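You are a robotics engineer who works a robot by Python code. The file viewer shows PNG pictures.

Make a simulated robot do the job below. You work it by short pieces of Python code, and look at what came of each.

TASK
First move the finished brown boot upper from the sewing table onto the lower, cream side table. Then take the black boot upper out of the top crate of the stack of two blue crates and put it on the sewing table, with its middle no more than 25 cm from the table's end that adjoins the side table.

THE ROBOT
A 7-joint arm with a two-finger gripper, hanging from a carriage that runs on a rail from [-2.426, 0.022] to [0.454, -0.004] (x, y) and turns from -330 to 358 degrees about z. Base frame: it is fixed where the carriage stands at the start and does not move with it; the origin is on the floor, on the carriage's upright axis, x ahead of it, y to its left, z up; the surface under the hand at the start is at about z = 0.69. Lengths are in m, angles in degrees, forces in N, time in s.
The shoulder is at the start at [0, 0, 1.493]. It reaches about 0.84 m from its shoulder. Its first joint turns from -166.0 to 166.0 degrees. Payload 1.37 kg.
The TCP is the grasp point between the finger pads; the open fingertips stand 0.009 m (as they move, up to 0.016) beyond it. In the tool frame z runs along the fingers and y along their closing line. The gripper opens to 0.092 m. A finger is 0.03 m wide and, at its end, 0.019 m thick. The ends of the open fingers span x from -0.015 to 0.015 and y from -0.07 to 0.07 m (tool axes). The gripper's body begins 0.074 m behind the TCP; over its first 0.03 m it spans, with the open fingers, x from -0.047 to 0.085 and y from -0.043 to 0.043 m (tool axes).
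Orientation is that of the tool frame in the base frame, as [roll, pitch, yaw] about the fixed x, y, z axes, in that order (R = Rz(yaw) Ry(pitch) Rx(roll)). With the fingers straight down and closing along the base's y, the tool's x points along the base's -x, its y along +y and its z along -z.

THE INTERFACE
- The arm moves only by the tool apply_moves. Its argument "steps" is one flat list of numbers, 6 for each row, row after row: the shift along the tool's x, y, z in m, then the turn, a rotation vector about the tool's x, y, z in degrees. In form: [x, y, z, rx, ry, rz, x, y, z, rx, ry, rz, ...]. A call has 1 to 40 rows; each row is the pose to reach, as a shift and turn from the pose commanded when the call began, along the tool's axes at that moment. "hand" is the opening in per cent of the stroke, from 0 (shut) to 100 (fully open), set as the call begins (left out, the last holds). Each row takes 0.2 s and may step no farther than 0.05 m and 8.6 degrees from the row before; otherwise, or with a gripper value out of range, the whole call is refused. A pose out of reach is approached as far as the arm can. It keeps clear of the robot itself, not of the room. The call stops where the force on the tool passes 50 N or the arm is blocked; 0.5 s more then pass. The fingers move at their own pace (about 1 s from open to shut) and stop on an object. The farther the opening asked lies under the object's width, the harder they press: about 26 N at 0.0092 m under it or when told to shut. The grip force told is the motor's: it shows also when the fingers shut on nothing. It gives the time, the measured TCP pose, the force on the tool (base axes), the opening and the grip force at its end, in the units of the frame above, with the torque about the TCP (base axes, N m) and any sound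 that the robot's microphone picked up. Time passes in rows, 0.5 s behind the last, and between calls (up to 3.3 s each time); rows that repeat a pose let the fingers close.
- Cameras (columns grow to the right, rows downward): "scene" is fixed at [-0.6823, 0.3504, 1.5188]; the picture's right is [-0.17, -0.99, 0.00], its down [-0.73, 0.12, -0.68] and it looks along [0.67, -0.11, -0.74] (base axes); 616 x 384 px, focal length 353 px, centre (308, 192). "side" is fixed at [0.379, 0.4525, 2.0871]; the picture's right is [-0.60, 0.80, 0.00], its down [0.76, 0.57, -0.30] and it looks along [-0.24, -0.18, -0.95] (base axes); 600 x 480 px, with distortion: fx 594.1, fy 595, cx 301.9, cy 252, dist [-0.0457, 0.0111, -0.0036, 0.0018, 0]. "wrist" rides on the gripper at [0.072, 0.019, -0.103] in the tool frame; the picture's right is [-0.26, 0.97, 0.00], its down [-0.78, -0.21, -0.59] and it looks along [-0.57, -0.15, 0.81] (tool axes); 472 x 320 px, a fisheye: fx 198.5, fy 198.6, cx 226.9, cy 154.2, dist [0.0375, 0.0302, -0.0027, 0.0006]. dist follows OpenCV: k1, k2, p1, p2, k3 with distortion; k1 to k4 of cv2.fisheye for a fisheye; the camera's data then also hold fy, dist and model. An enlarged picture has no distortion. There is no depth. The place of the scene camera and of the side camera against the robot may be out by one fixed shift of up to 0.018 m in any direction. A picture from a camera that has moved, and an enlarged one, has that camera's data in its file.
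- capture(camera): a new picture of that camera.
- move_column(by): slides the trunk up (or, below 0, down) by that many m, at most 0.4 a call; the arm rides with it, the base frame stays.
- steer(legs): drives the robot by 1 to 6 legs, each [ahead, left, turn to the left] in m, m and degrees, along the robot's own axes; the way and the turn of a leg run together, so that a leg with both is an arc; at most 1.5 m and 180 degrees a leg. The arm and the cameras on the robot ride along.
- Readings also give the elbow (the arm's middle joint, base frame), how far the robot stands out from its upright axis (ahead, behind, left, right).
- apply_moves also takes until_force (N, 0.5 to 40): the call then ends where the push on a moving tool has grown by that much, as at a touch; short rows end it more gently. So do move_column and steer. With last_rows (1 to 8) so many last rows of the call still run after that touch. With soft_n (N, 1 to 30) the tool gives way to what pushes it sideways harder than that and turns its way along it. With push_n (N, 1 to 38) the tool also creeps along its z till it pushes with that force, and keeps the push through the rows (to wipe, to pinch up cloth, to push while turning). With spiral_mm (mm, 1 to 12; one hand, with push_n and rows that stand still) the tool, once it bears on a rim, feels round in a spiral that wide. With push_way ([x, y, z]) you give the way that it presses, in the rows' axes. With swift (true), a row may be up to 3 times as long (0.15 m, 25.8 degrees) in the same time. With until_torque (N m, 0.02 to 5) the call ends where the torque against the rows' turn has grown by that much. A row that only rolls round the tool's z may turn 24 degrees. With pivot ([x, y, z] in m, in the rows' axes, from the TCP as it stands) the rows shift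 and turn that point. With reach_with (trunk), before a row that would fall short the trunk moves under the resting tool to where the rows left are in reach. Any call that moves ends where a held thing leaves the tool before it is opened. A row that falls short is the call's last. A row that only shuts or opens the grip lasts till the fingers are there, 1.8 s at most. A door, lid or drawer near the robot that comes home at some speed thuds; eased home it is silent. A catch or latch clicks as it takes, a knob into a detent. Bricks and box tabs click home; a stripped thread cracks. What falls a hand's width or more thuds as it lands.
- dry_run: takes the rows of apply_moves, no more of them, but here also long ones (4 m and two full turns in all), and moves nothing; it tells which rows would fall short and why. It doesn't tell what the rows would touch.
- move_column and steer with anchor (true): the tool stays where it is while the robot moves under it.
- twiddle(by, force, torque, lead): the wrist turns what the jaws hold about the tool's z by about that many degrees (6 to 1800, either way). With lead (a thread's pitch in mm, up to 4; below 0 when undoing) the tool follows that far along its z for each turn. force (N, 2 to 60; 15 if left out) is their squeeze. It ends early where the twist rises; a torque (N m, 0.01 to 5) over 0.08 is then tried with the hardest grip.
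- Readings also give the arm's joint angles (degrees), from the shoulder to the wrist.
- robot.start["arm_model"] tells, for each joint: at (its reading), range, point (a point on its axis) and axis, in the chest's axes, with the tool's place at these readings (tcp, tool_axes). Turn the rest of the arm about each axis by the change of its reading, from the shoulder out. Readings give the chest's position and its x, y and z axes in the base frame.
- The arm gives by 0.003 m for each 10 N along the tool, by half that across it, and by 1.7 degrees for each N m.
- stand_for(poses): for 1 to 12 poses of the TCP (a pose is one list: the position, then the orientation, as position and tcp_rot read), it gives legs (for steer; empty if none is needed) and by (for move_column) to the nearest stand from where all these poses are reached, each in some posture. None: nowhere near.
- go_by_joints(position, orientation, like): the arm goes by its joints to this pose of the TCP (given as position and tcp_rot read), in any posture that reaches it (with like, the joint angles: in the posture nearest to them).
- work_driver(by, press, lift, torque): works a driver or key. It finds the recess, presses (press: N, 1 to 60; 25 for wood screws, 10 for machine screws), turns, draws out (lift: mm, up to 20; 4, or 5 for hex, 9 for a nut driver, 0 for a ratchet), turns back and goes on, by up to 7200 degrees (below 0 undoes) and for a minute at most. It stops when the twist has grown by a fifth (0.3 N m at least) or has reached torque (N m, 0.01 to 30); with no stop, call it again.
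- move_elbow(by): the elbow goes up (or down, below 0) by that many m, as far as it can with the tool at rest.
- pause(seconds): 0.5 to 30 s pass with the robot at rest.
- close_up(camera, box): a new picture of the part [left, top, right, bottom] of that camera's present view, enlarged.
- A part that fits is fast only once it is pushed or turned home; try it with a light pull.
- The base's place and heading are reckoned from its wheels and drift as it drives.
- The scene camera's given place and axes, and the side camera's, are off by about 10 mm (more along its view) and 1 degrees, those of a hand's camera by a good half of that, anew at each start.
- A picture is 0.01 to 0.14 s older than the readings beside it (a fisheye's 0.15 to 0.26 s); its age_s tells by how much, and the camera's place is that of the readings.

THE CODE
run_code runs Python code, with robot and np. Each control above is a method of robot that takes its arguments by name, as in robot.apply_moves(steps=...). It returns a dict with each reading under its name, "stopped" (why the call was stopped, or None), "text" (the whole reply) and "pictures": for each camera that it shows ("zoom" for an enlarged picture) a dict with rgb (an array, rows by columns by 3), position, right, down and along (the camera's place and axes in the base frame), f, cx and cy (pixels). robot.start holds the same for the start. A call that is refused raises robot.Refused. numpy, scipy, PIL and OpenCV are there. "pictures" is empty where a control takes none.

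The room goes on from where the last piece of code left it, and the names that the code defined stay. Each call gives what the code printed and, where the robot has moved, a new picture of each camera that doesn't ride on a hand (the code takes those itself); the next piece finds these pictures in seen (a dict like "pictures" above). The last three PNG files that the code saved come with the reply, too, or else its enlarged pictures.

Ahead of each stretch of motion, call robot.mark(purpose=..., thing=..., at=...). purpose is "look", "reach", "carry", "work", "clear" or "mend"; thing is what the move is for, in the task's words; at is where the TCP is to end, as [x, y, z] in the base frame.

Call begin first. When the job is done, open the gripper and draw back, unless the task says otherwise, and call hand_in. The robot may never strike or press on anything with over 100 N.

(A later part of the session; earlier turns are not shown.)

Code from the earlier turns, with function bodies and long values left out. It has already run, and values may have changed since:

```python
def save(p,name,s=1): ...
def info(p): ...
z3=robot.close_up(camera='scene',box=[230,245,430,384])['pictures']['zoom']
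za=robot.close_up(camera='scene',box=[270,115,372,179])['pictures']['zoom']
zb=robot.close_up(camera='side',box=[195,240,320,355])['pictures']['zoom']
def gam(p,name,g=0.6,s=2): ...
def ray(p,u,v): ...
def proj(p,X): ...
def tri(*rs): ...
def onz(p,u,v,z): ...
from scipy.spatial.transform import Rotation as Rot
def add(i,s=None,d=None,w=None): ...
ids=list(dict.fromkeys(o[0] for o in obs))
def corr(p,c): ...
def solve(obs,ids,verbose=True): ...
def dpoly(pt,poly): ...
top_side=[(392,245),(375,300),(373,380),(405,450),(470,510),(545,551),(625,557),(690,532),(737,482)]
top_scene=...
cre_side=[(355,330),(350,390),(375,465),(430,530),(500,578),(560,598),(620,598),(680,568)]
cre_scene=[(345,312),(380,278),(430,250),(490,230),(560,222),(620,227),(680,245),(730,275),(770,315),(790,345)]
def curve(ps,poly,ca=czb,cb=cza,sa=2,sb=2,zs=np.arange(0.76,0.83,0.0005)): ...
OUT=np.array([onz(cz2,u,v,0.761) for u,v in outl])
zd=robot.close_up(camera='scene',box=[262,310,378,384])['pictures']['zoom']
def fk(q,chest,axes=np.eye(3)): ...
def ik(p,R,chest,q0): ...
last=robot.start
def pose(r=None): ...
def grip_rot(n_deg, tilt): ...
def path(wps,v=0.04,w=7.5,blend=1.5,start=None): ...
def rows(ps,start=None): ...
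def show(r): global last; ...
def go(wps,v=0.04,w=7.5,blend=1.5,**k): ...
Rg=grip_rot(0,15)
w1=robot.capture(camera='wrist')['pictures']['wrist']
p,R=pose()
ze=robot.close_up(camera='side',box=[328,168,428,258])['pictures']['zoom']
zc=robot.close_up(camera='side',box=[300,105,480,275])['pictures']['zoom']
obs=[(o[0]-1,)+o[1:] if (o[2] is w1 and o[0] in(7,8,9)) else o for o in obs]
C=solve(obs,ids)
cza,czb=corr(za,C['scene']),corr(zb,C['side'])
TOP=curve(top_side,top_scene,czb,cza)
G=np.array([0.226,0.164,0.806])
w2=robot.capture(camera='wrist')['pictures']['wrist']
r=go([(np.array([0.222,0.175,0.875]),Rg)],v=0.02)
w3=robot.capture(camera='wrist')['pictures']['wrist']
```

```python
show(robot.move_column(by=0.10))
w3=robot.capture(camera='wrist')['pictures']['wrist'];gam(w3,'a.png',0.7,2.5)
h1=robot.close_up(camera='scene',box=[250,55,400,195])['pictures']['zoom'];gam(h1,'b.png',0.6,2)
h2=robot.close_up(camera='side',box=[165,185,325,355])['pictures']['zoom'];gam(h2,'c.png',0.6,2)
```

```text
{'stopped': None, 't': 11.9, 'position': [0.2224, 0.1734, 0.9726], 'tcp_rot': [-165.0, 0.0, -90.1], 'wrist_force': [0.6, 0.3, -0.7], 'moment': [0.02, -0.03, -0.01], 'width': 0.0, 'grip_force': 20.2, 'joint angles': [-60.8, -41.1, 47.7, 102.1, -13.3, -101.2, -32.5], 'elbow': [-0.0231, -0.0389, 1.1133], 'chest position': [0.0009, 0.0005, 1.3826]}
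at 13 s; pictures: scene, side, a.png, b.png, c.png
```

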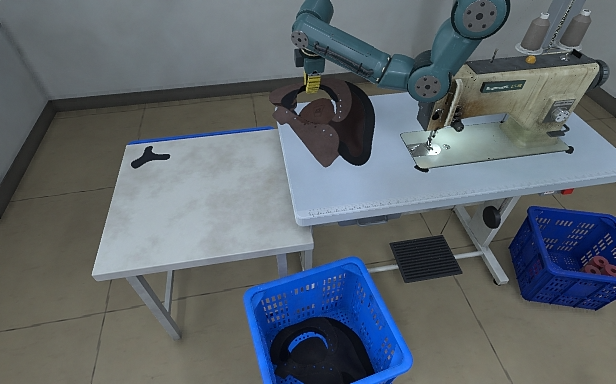

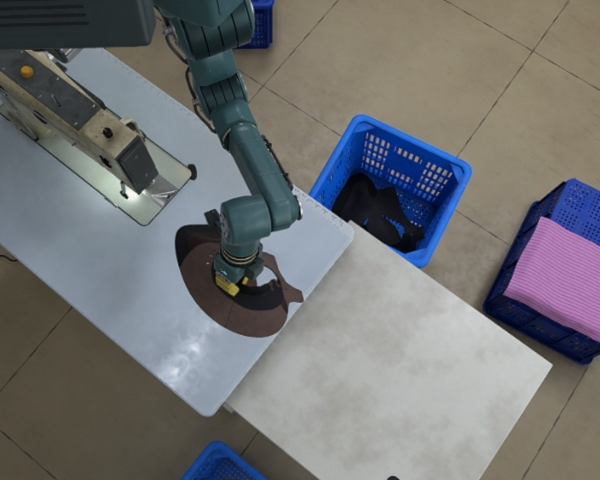

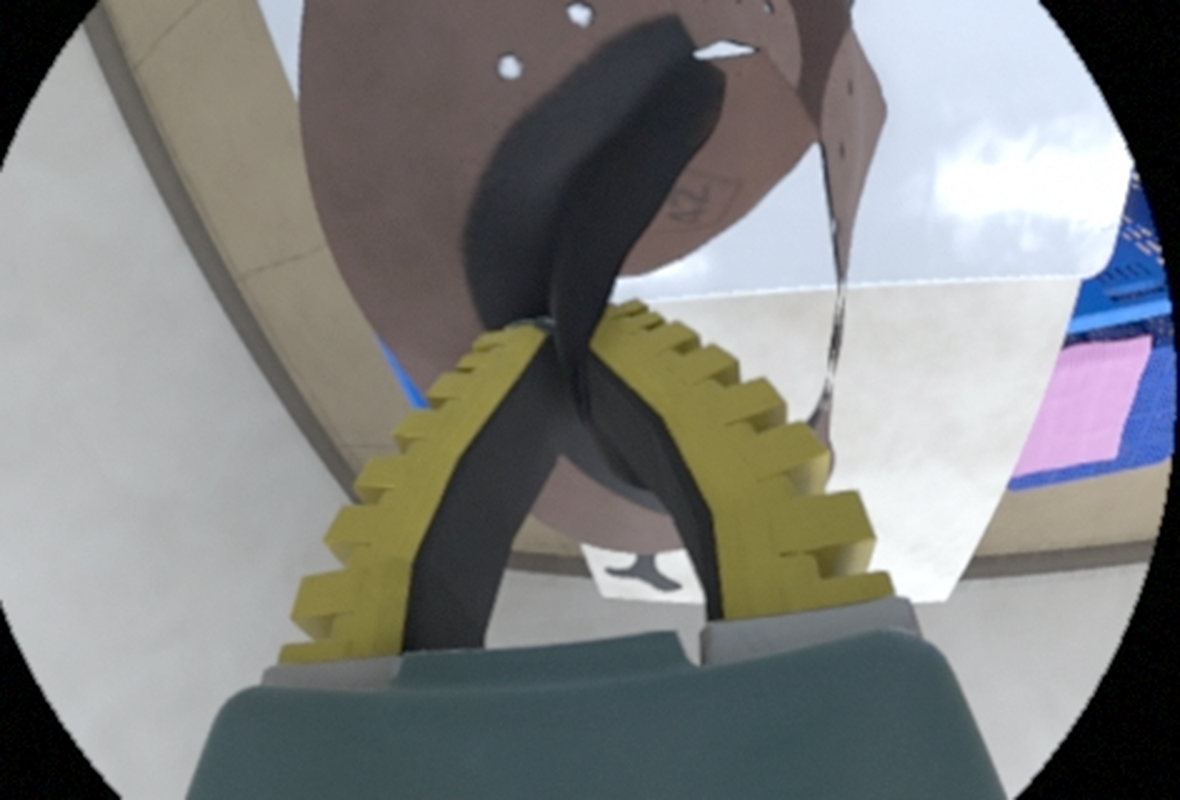

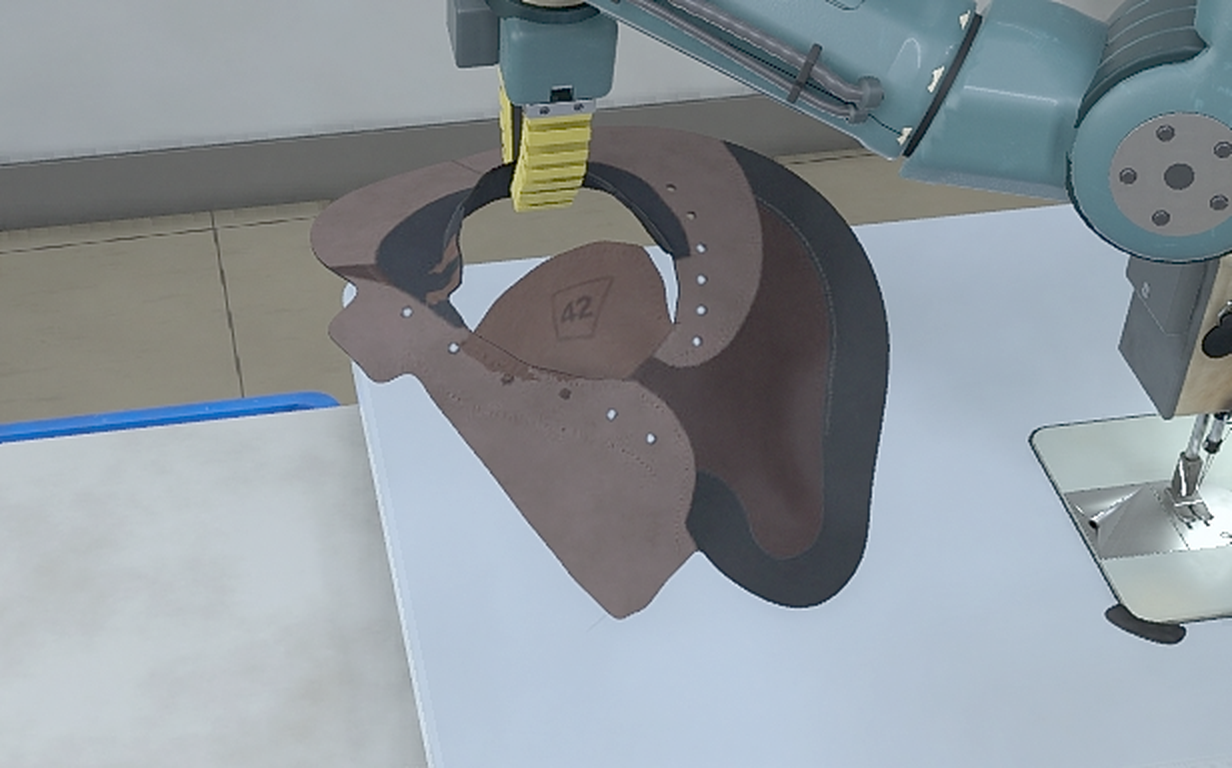

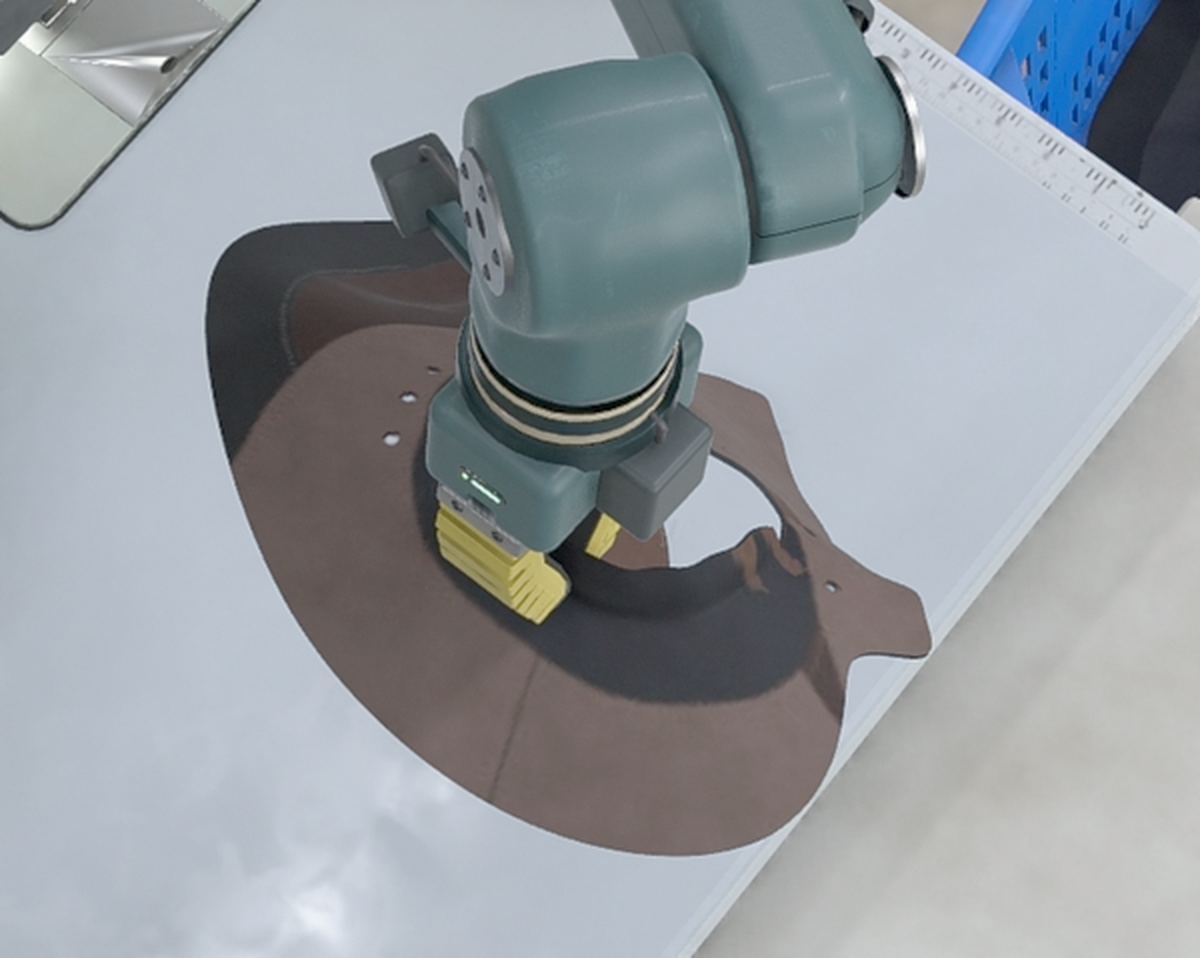

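```python
ch1,ch2=corr(h1,C['scene']),corr(h2,C['side'])
print('flap',tri(ray(ch1,310,308.5),ray(ch2,382.5,198.5)))
print('eye',tri(ray(ch1,203.5,156),ray(ch2,415.5,293.5)))
print('toe',[onz(ch1,405,303,z) for z in(0.76,0.78)])
Rc=grip_rot(-20,0)
for tgt,RR in[([0.16,0.47,0.985],Rc),([0.16,0.47,0.985],grip_rot(-20,8)),([0.16,0.47,0.975],grip_rot(-20,0)),([0.16,0.49,0.985],grip_rot(-10,0))]:
    print(tgt,robot.dry_run(steps=rows(path([(np.array(tgt),RR)])))['text'])
q=last['joint angles']
for p,RR,ch in[([0.16,0.47,0.985],Rc,1.383),([0.21,0.49,0.735],grip_rot(-20,15),1.22),([0.21,0.49,0.735],grip_rot(-20,15),1.25),([0.19,0.51,0.735],grip_rot(-10,15),1.22)]:
    print(ik(np.array(p),RR,np.array([0,0,ch]),q))
for a in(0,-10,-20,-30):
    o=Rot.from_euler('z',a,degrees=True).apply(OUT-G);print(a,o.min(0),o.max(0))
```

```text
flap (array([0.0876, 0.1499, 0.7671]), [0.0016, 0.0016])
eye (array([0.1663, 0.2507, 0.9297]), [0.0004, 0.0004])
toe [array([0.0845, 0.0381, 0.76  ]), array([0.0643, 0.0461, 0.78  ])]
[0.16, 0.47, 0.985] every row is in reach
[0.16, 0.47, 0.985] every row is in reach
[0.16, 0.47, 0.975] every row is in reach
[0.16, 0.49, 0.985] every row is in reach
(array([ -78.1856,   22.0056,   29.3873,   53.1885,   -0.0044, -104.5867,
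          8.1858]), np.float64(0.004379768680386537))
(array([-79.2907,  44.7798,   3.4457,  29.4351, -15.0144, -80.4721,
        12.1553]), np.float64(0.016519170926969737))
(array([-79.2661,  60.0607, -12.3202,  16.6523, -16.0394, -67.577 ,
        15.8183]), np.float64(0.9745737286705903))
(array([-81.8636,  47.5044,   1.2683,  27.4427, -15.3885, -77.1788,
         5.4248]), np.float64(0.019792719468299774))
0 [-0.2428 -0.1924 -0.045 ] [ 0.078   0.1172 -0.045 ]
-10 [-0.2599 -0.1753 -0.045 ] [ 0.0823  0.1254 -0.045 ]
-20 [-0.2752 -0.1553 -0.045 ] [ 0.0869  0.1298 -0.045 ]
-30 [-0.283  -0.1305 -0.045 ] [ 0.093   0.1302 -0.045 ]
at 14 s; pictures: scene, side
```

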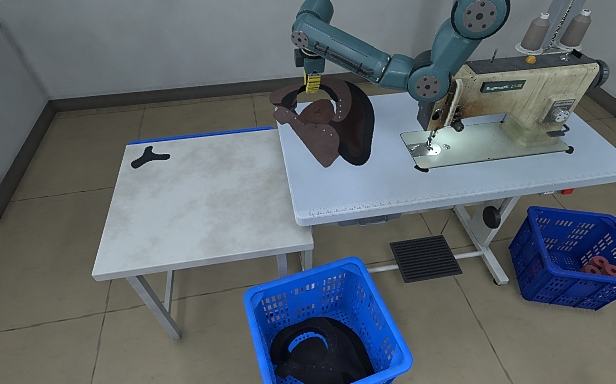

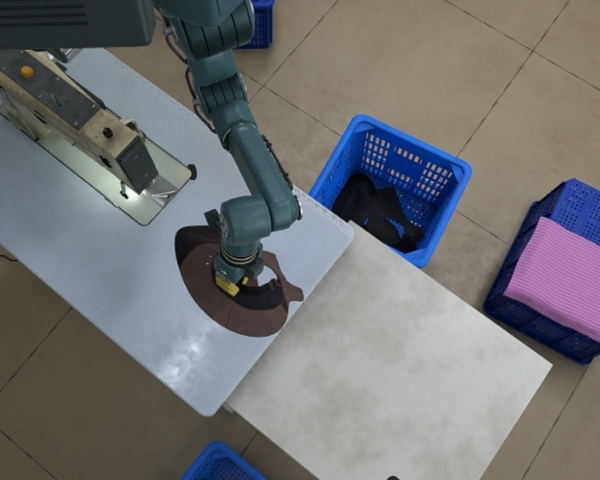

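```python
wp=[(np.array([0.215,0.22,0.995]),grip_rot(-3,8)),(np.array([0.135,0.475,1.04]),Rc)]
d=robot.dry_run(steps=rows(path(wp)))['text'];print(d)
if d.startswith('every row'):
    robot.mark(purpose='carry',thing='brown boot upper',at=[0.215,0.495,0.735])
    r=go(wp,v=0.035)
    if r['stopped'] is None: show(robot.move_column(by=-0.16))
    h1=robot.close_up(camera='scene',box=[110,70,310,230])['pictures']['zoom'];gam(h1,'b.png',0.6,2)
    h2=robot.close_up(camera='side',box=[290,230,470,420])['pictures']['zoom'];gam(h2,'c.png',0.6,2)
```

```text
every row is in reach
{'stopped': None, 't': 16.5, 'position': [0.1334, 0.4759, 1.0391], 'tcp_rot': [-179.8, 0.0, -109.7], 'wrist_force': [0.3, -0.7, -1.3], 'moment': [0.01, -0.1, 0.01], 'width': 0.0, 'grip_force': 20.6, 'joint angles': [-81.5, 19.9, 41.5, 49.3, -0.2, -110.7, 11.1], 'elbow': [0.033, 0.2069, 1.1939], 'chest position': [0.0009, 0.0005, 1.3826]}
{'stopped': None, 't': 19.1, 'position': [0.134, 0.4775, 0.8797], 'tcp_rot': [-179.8, 0.0, -109.7], 'wrist_force': [-0.4, -0.3, -0.3], 'moment': [-0.04, -0.02, 0.04], 'width': 0.0, 'grip_force': 20.8, 'joint angles': [-81.4, 20.1, 40.9, 49.7, -0.2, -110.9, 11.0], 'elbow': [0.0264, 0.2068, 1.0312], 'chest position': [0.0005, -0.0002, 1.2238]}
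at 20 s; pictures: scene, side, b.png, c.png
```

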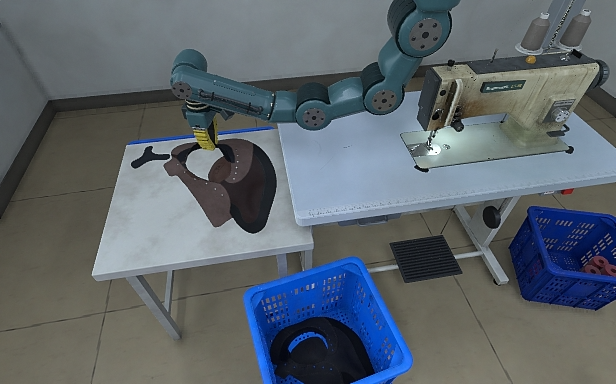

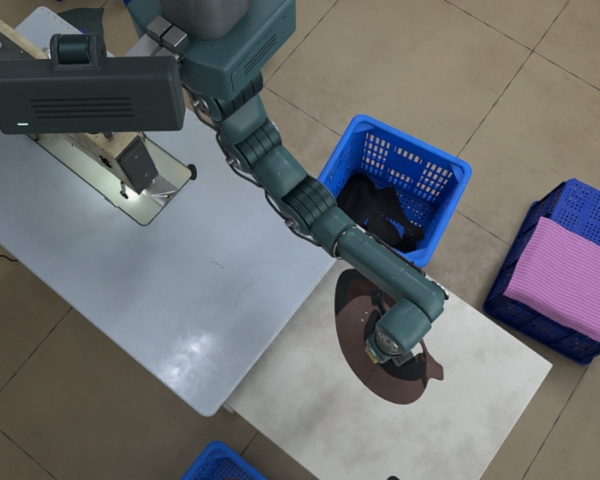

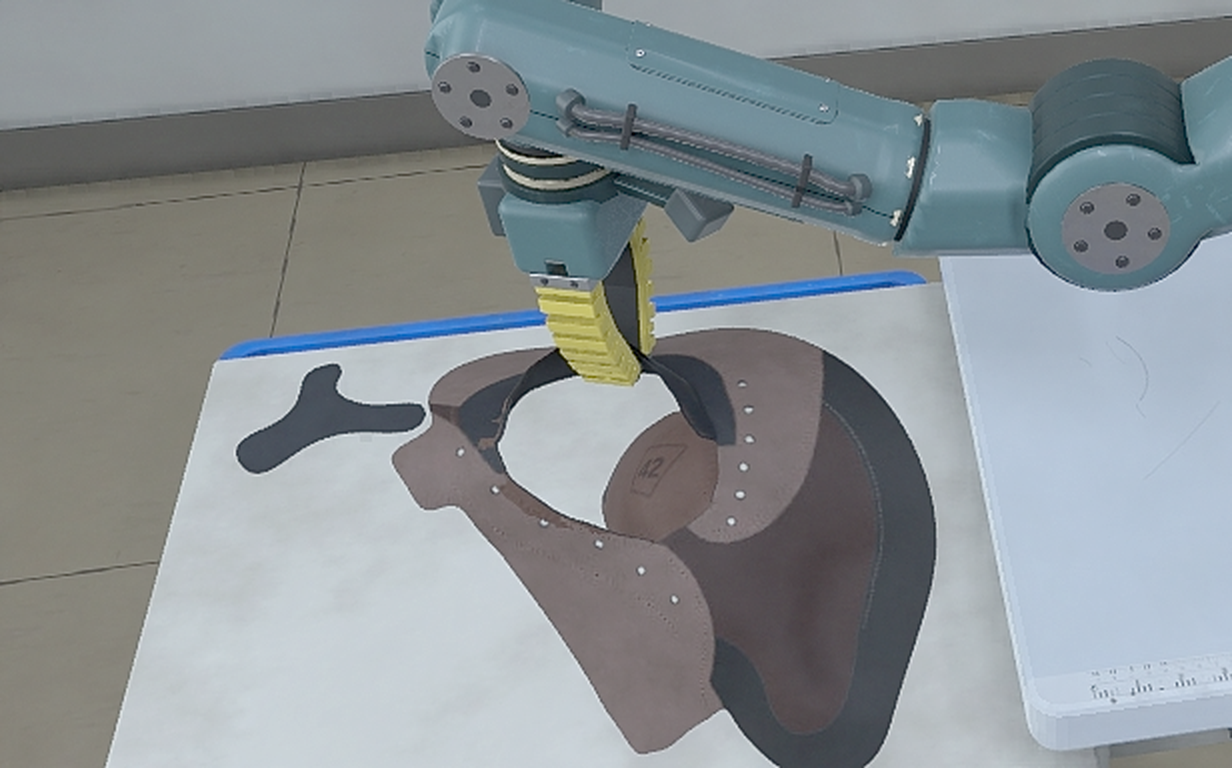

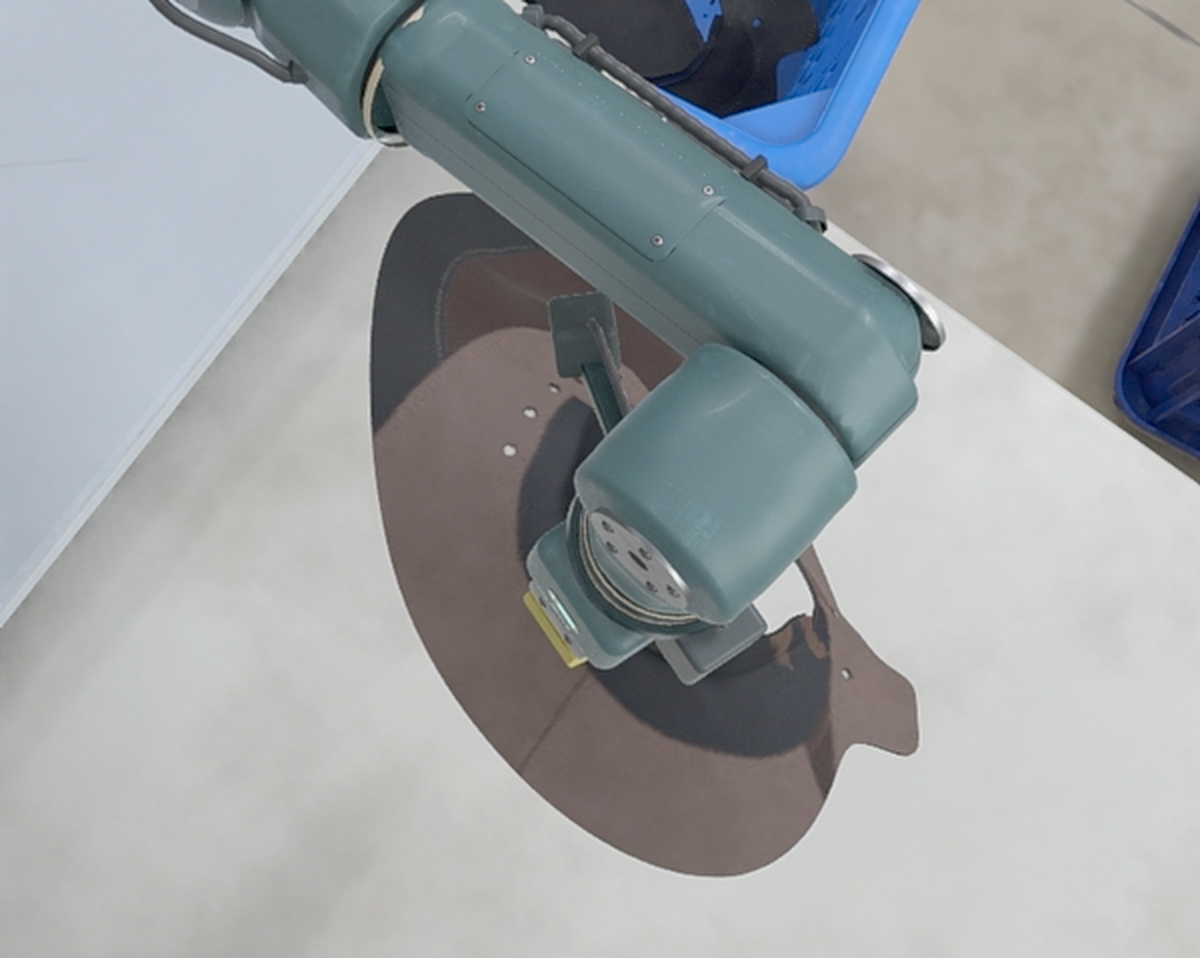

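```python
Rp=grip_rot(-20,14)
wp=[(np.array([0.178,0.488,0.82]),grip_rot(-20,5)),(np.array([0.207,0.494,0.736]),Rp)]
d=robot.dry_run(steps=rows(path(wp)))['text'];print(d)
if d.startswith('every row'):
    robot.mark(purpose='carry',thing='brown boot upper',at=[0.207,0.494,0.736])
    r=go(wp,v=0.022)
    h1=robot.close_up(camera='scene',box=[110,110,310,250])['pictures']['zoom'];gam(h1,'b.png',0.6,2)
    w4=robot.capture(camera='wrist')['pictures']['wrist'];gam(w4,'a.png',0.7,2.5)
```

```text
every row is in reach
{'stopped': None, 't': 22.2, 'position': [0.2059, 0.4919, 0.7359], 'tcp_rot': [-165.8, -0.2, -110.0], 'wrist_force': [-0.4, -0.5, 0.9], 'moment': [0.0, -0.01, 0.03], 'width': 0.0, 'grip_force': 21.0, 'joint angles': [-79.5, 44.9, 8.4, 21.5, -14.3, -77.9, 12.8], 'elbow': [0.0506, 0.2541, 1.0484], 'chest position': [0.0005, -0.0, 1.2238]}
at 22 s; pictures: scene, side, b.png, a.png
```

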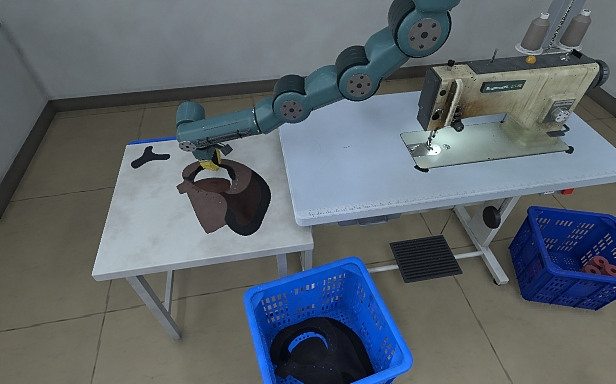

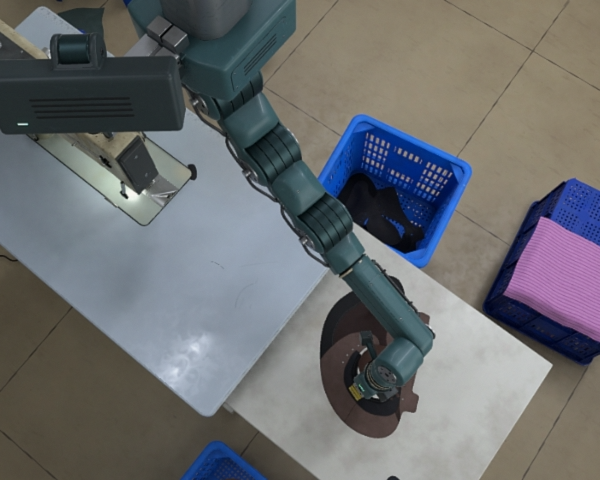

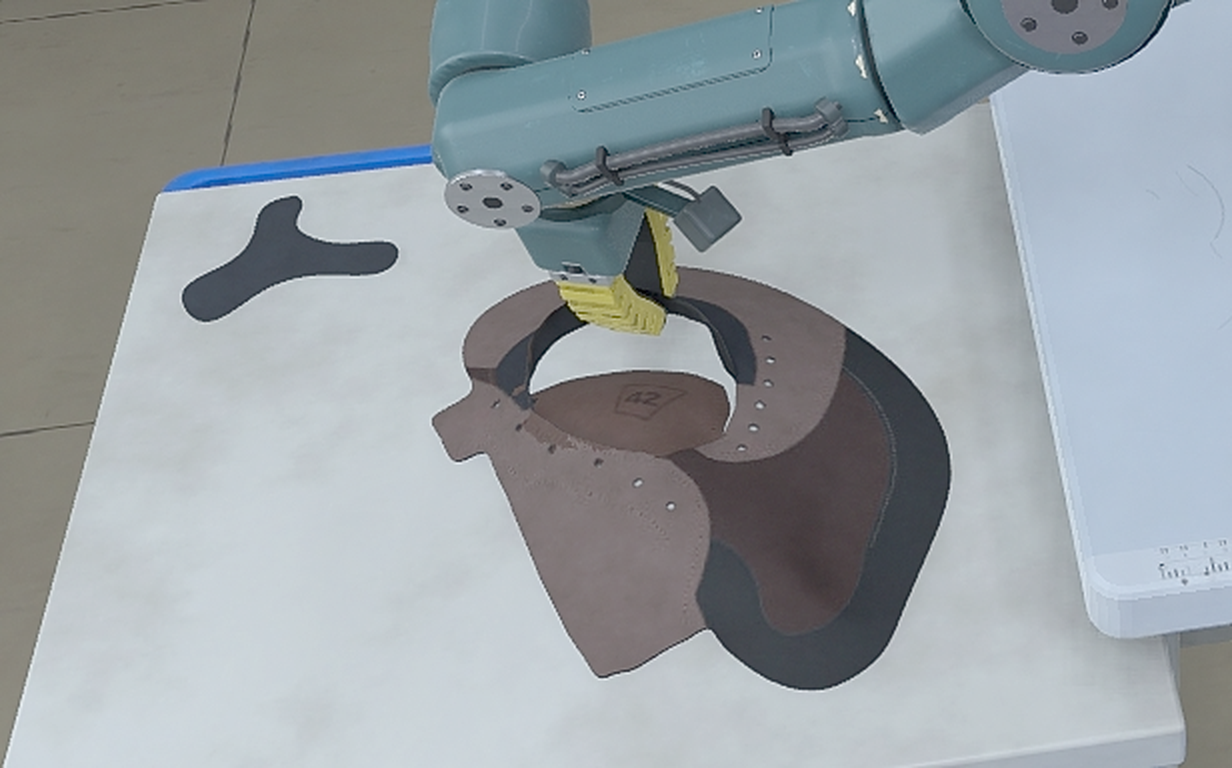

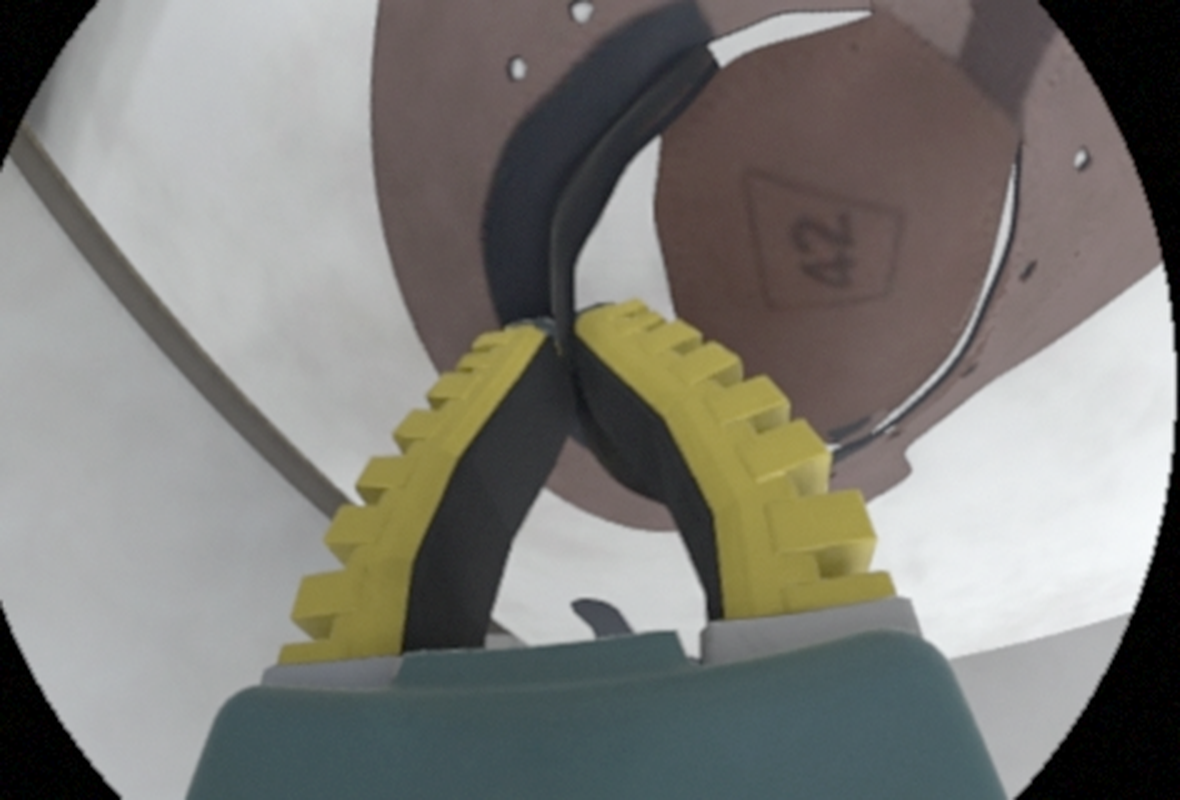

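```python
czd,cze,czc,cz3=corr(zd,C['scene']),corr(ze,C['side']),corr(zc,C['side']),corr(z3,C['scene'])
A2=[(746,415),(734,360),(716,309),(697,258),(732,615),(650,597),(558,590),(351,594),(255,563),(698,402)]
B2=[(466,490),(435,528),(413,569),(395,611),(614,394),(664,457),(731,515),(908,621),(961,709),(495,527)]
for a,b in zip(A2,B2): print(a,tri(ray(czd,a[0]/2,a[1]/2),ray(cze,b[0]/2,b[1]/2)))
tsc=[(305,500),(280,420),(280,360),(300,305),(360,255),(430,218),(510,205),(580,222),(650,270),(680,320)]
print('top');curve([(468,603),(482,645),(497,683),(720,825),(790,812),(850,752),(872,692)],tsc,cze,czd,zs=np.arange(0.28,0.40,0.0005))
print('rim',[onz(cz3,u,v,0.553) for u,v in[(62,118),(385,22),(545,335)]],[onz(czc,u/2,v/2,0.553) for u,v in[(418,30),(1080,340),(790,935)]])
print('rim inner',[onz(cz3,u,v,0.555) for u,v in[(86,133),(378,42),(518,325)]],[onz(czc,u/2,v/2,0.555) for u,v in[(432,80),(1028,355),(780,880)]])
for z in (0.33,0.345): print(z,np.array([onz(czd,u/2,v/2,z) for u,v in tsc]))
print('outline',np.array([onz(czd,u/2,v/2,0.29) for u,v in[(140,655),(95,440),(200,215),(400,130),(600,68),(850,135),(1050,320),(1185,650)]]+[onz(cze,u/2,v/2,0.29) for u,v in[(400,52),(770,200)]]))
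```

```text
(746, 415) (array([-0.301 ,  0.1948,  0.3165]), [0.0009, 0.0009])
(734, 360) (array([-0.2845,  0.1949,  0.3187]), [0.0008, 0.0008])
(716, 309) (array([-0.2689,  0.1975,  0.3213]), [0.0009, 0.0009])
(697, 258) (array([-0.2534,  0.201 ,  0.325 ]), [0.0014, 0.0014])
(732, 615) (array([-0.3558,  0.2116,  0.3107]), [0.001, 0.001])
(650, 597) (array([-0.347 ,  0.2355,  0.3133]), [0.0011, 0.0011])
(558, 590) (array([-0.3416,  0.263 ,  0.3187]), [0.0009, 0.0009])
(351, 594) (array([-0.3372,  0.3256,  0.3387]), [0.0008, 0.0008])
(255, 563) (array([-0.3236,  0.3531,  0.3392]), [0.0012, 0.0012])
(698, 402) (array([-0.2954,  0.2091,  0.3195]), [0.0008, 0.0008])
top
(468, 603) [-0.2595  0.2215  0.3495] 0.1
(482, 645) [-0.25    0.2327  0.353 ] 0.4
(497, 683) [-0.243  0.243  0.353] 0.1
(720, 825) [-0.2483  0.319   0.3475] 0.0
(790, 812) [-0.2634  0.333   0.349 ] 0.2
(850, 752) [-0.3012  0.3345  0.318 ] 0.0
(872, 692) [-0.2882  0.3347  0.3995] 6.2
rim [array([-0.1535,  0.4505,  0.553 ]), array([-0.099 ,  0.0761,  0.553 ]), array([-0.4528,  0.0229,  0.553 ])] [array([-0.4636,  0.0229,  0.553 ]), array([-0.521 ,  0.3937,  0.553 ]), array([-0.1701,  0.4501,  0.553 ])]
rim inner [array([-0.1766,  0.4261,  0.555 ]), array([-0.1245,  0.0917,  0.555 ]), array([-0.4406,  0.0449,  0.555 ])] [array([-0.4428,  0.0464,  0.555 ]), array([-0.4968,  0.3773,  0.555 ]), array([-0.1894,  0.4311,  0.555 ])]
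0.33 [[-0.3054  0.3345  0.33  ]
 [-0.2807  0.3387  0.33  ]
 [-0.2626  0.3362  0.33  ]
 [-0.2469  0.3275  0.33  ]
 [-0.2348  0.3063  0.33  ]
 [-0.2271  0.2823  0.33  ]
 [-0.2276  0.2561  0.33  ]
 [-0.2371  0.2348  0.33  ]
 [-0.2561  0.2158  0.33  ]
 [-0.2731  0.2096  0.33  ]]
0.345 [[-0.3102  0.3345  0.345 ]
 [-0.2857  0.3387  0.345 ]
 [-0.2679  0.3362  0.345 ]
 [-0.2524  0.3277  0.345 ]
 [-0.2404  0.3068  0.345 ]
 [-0.2329  0.283   0.345 ]
 [-0.2334  0.2571  0.345 ]
 [-0.2427  0.2362  0.345 ]
 [-0.2615  0.2173  0.345 ]
 [-0.2783  0.2113  0.345 ]]
outline [[-0.3286  0.391   0.29  ]
 [-0.2626  0.3979  0.29  ]
 [-0.1971  0.3558  0.29  ]
 [-0.1806  0.2853  0.29  ]
 [-0.1716  0.2143  0.29  ]
 [-0.2097  0.1355  0.29  ]
 [-0.2811  0.086   0.29  ]
 [-0.385   0.0728  0.29  ]
 [-0.4186  0.0909  0.29  ]
 [-0.4469  0.2112  0.29  ]]
at 22 s; pictures: none, as the robot has not moved
```

```python
p,R=pose()
Rb=grip_rot(3,8)
wp=[(p-0.07*R.apply([0,0,1]),R),(np.array([-0.012,0.33,0.81]),Rb)]
st=[0.]*6+rows(path(wp,v=0.035,blend=1.0))
d=robot.dry_run(steps=st)['text'];print(d)
if d.startswith('every row'):
    robot.mark(purpose='clear',thing='brown boot upper',at=[-0.012,0.33,0.81])
    r=show(robot.apply_moves(steps=st,hand=45))
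    if r['stopped'] is None:
        robot.mark(purpose='reach',thing='black boot upper',at=[-0.235,0.272,0.345])
        r=show(robot.steer(legs=[[-0.25,0,0]]))
        print(r['robot x, y, heading'],r['chest axes'],r['stands out'])
    w5=robot.capture(camera='wrist')['pictures']['wrist'];gam(w5,'a.png',0.55,2.5)
```

```text
every row is in reach
{'stopped': None, 't': 25.7, 'position': [-0.011, 0.3305, 0.8104], 'tcp_rot': [-172.0, 0.0, -87.2], 'wrist_force': [0.0, -0.4, -0.7], 'moment': [-0.01, -0.01, 0.01], 'width': 0.0425, 'grip_force': 2.4, 'joint angles': [-107.6, -22.8, 50.5, 82.1, -8.3, -111.6, 11.7], 'elbow': [-0.0128, 0.041, 0.9555], 'chest position': [0.0005, -0.0, 1.2237]}
{'stopped': None, 't': 27.8, 'position': [-0.2671, 0.3328, 0.8109], 'tcp_rot': [-172.0, 0.0, -86.9], 'wrist_force': [-0.5, 0.1, 0.7], 'moment': [0.02, 0.0, -0.01], 'width': 0.0425, 'grip_force': 1.8, 'joint angles': [-107.5, -22.7, 50.4, 82.1, -8.3, -111.6, 11.7], 'elbow': [-0.2697, 0.0448, 0.9569], 'chest position': [-0.2564, 0.0026, 1.2234]}
[-0.2513, 0.0023, 0.3] [[1.0, 0.003, -0.0001], [-0.003, 1.0, 0.0001], [0.0001, -0.0001, 1.0]] [0.323, 0.141, 0.378, 0.135]
at 28 s; pictures: scene, side, a.png
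```

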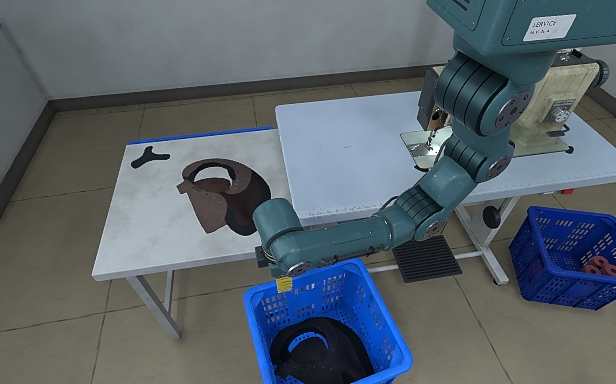

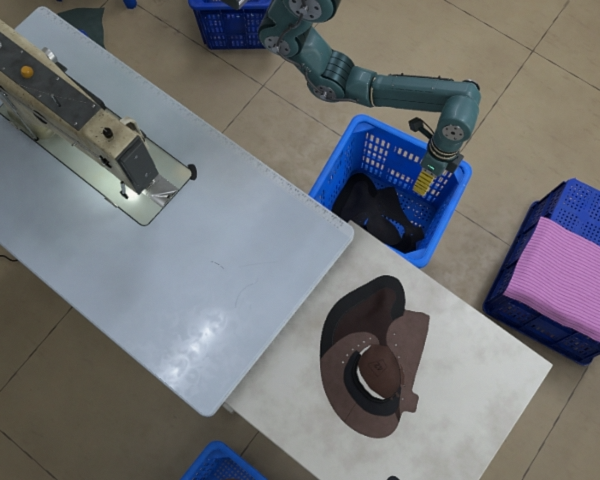

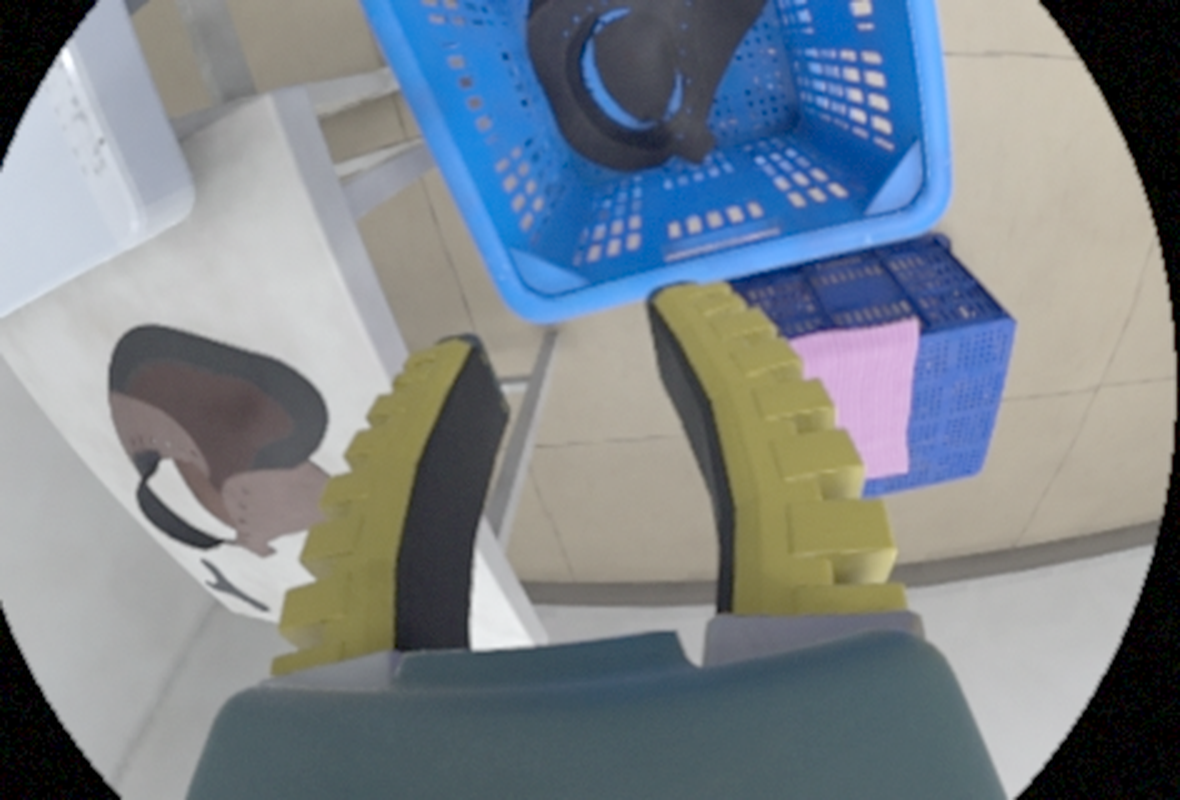

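```python
Gb=np.array([-0.2345,0.272,0.345])
ch=np.array(last['chest position'])+[0,0,-0.155]
q,e=ik(Gb-[0,0,0.008],Rb,ch,last['joint angles']);print(q,e);print(fk(q,ch)[0])
up=np.array([0,0,0.155])
d=robot.dry_run(steps=rows(path([(Gb-0.06*Rb.apply([0,0,1])+up,Rb),(Gb+up-[0,0,0.008],Rb)])))['text'];print(d)
if d.startswith('every row'):
    robot.mark(purpose='reach',thing='black boot upper',at=[float(x) for x in Gb])
    r=show(robot.move_column(by=-0.155))
    w6=robot.close_up(camera='wrist',box=[180,0,330,110])['pictures']['zoom'];gam(w6,'b.png',0.45,2.5)
    if r['stopped'] is None:
        r=go([(Gb-0.06*Rb.apply([0,0,1]),Rb)],v=0.035)
    w7=robot.capture(camera='wrist')['pictures']['wrist'];gam(w7,'a.png',0.5,2.5)
    w8=robot.close_up(camera='wrist',box=[170,0,370,180])['pictures']['zoom'];gam(w8,'c.png',0.45,2.5)
```

```text
[-104.7746   -1.8594   10.9757   40.804    -9.9612  -51.9916   18.0581] 0.0054671561893140175
[[-0.2564  0.0026  1.1667]
 [-0.2564  0.0026  1.0684]
 [-0.2551 -0.0023  0.9126]
 [-0.2702  0.055   0.7642]
 [-0.2827  0.1022  0.6774]
 [-0.2655  0.2704  0.5578]
 [-0.2557  0.2708  0.4885]
 [-0.2345  0.272   0.337 ]]
every row is in reach
{'stopped': None, 't': 30.2, 'position': [-0.268, 0.3324, 0.6566], 'tcp_rot': [-172.0, 0.0, -86.9], 'wrist_force': [0.1, -0.2, 1.0], 'moment': [0.02, -0.04, -0.02], 'width': 0.0425, 'grip_force': 2.4, 'joint angles': [-107.5, -22.6, 50.1, 82.5, -8.3, -111.8, 11.7], 'elbow': [-0.2687, 0.0443, 0.8012], 'chest position': [-0.2566, 0.0024, 1.0669]}
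{'stopped': None, 't': 32.5, 'position': [-0.246, 0.2707, 0.4045], 'tcp_rot': [-172.0, -0.1, -86.9], 'wrist_force': [0.1, -0.1, -0.3], 'moment': [0.03, 0.01, -0.02], 'width': 0.0425, 'grip_force': 3.0, 'joint angles': [-107.0, -17.3, 23.8, 59.1, -8.4, -67.9, 17.4], 'elbow': [-0.2572, 0.0082, 0.7693], 'chest position': [-0.2566, 0.0021, 1.0669]}
at 32 s; pictures: scene, side, b.png, a.png, c.png
```

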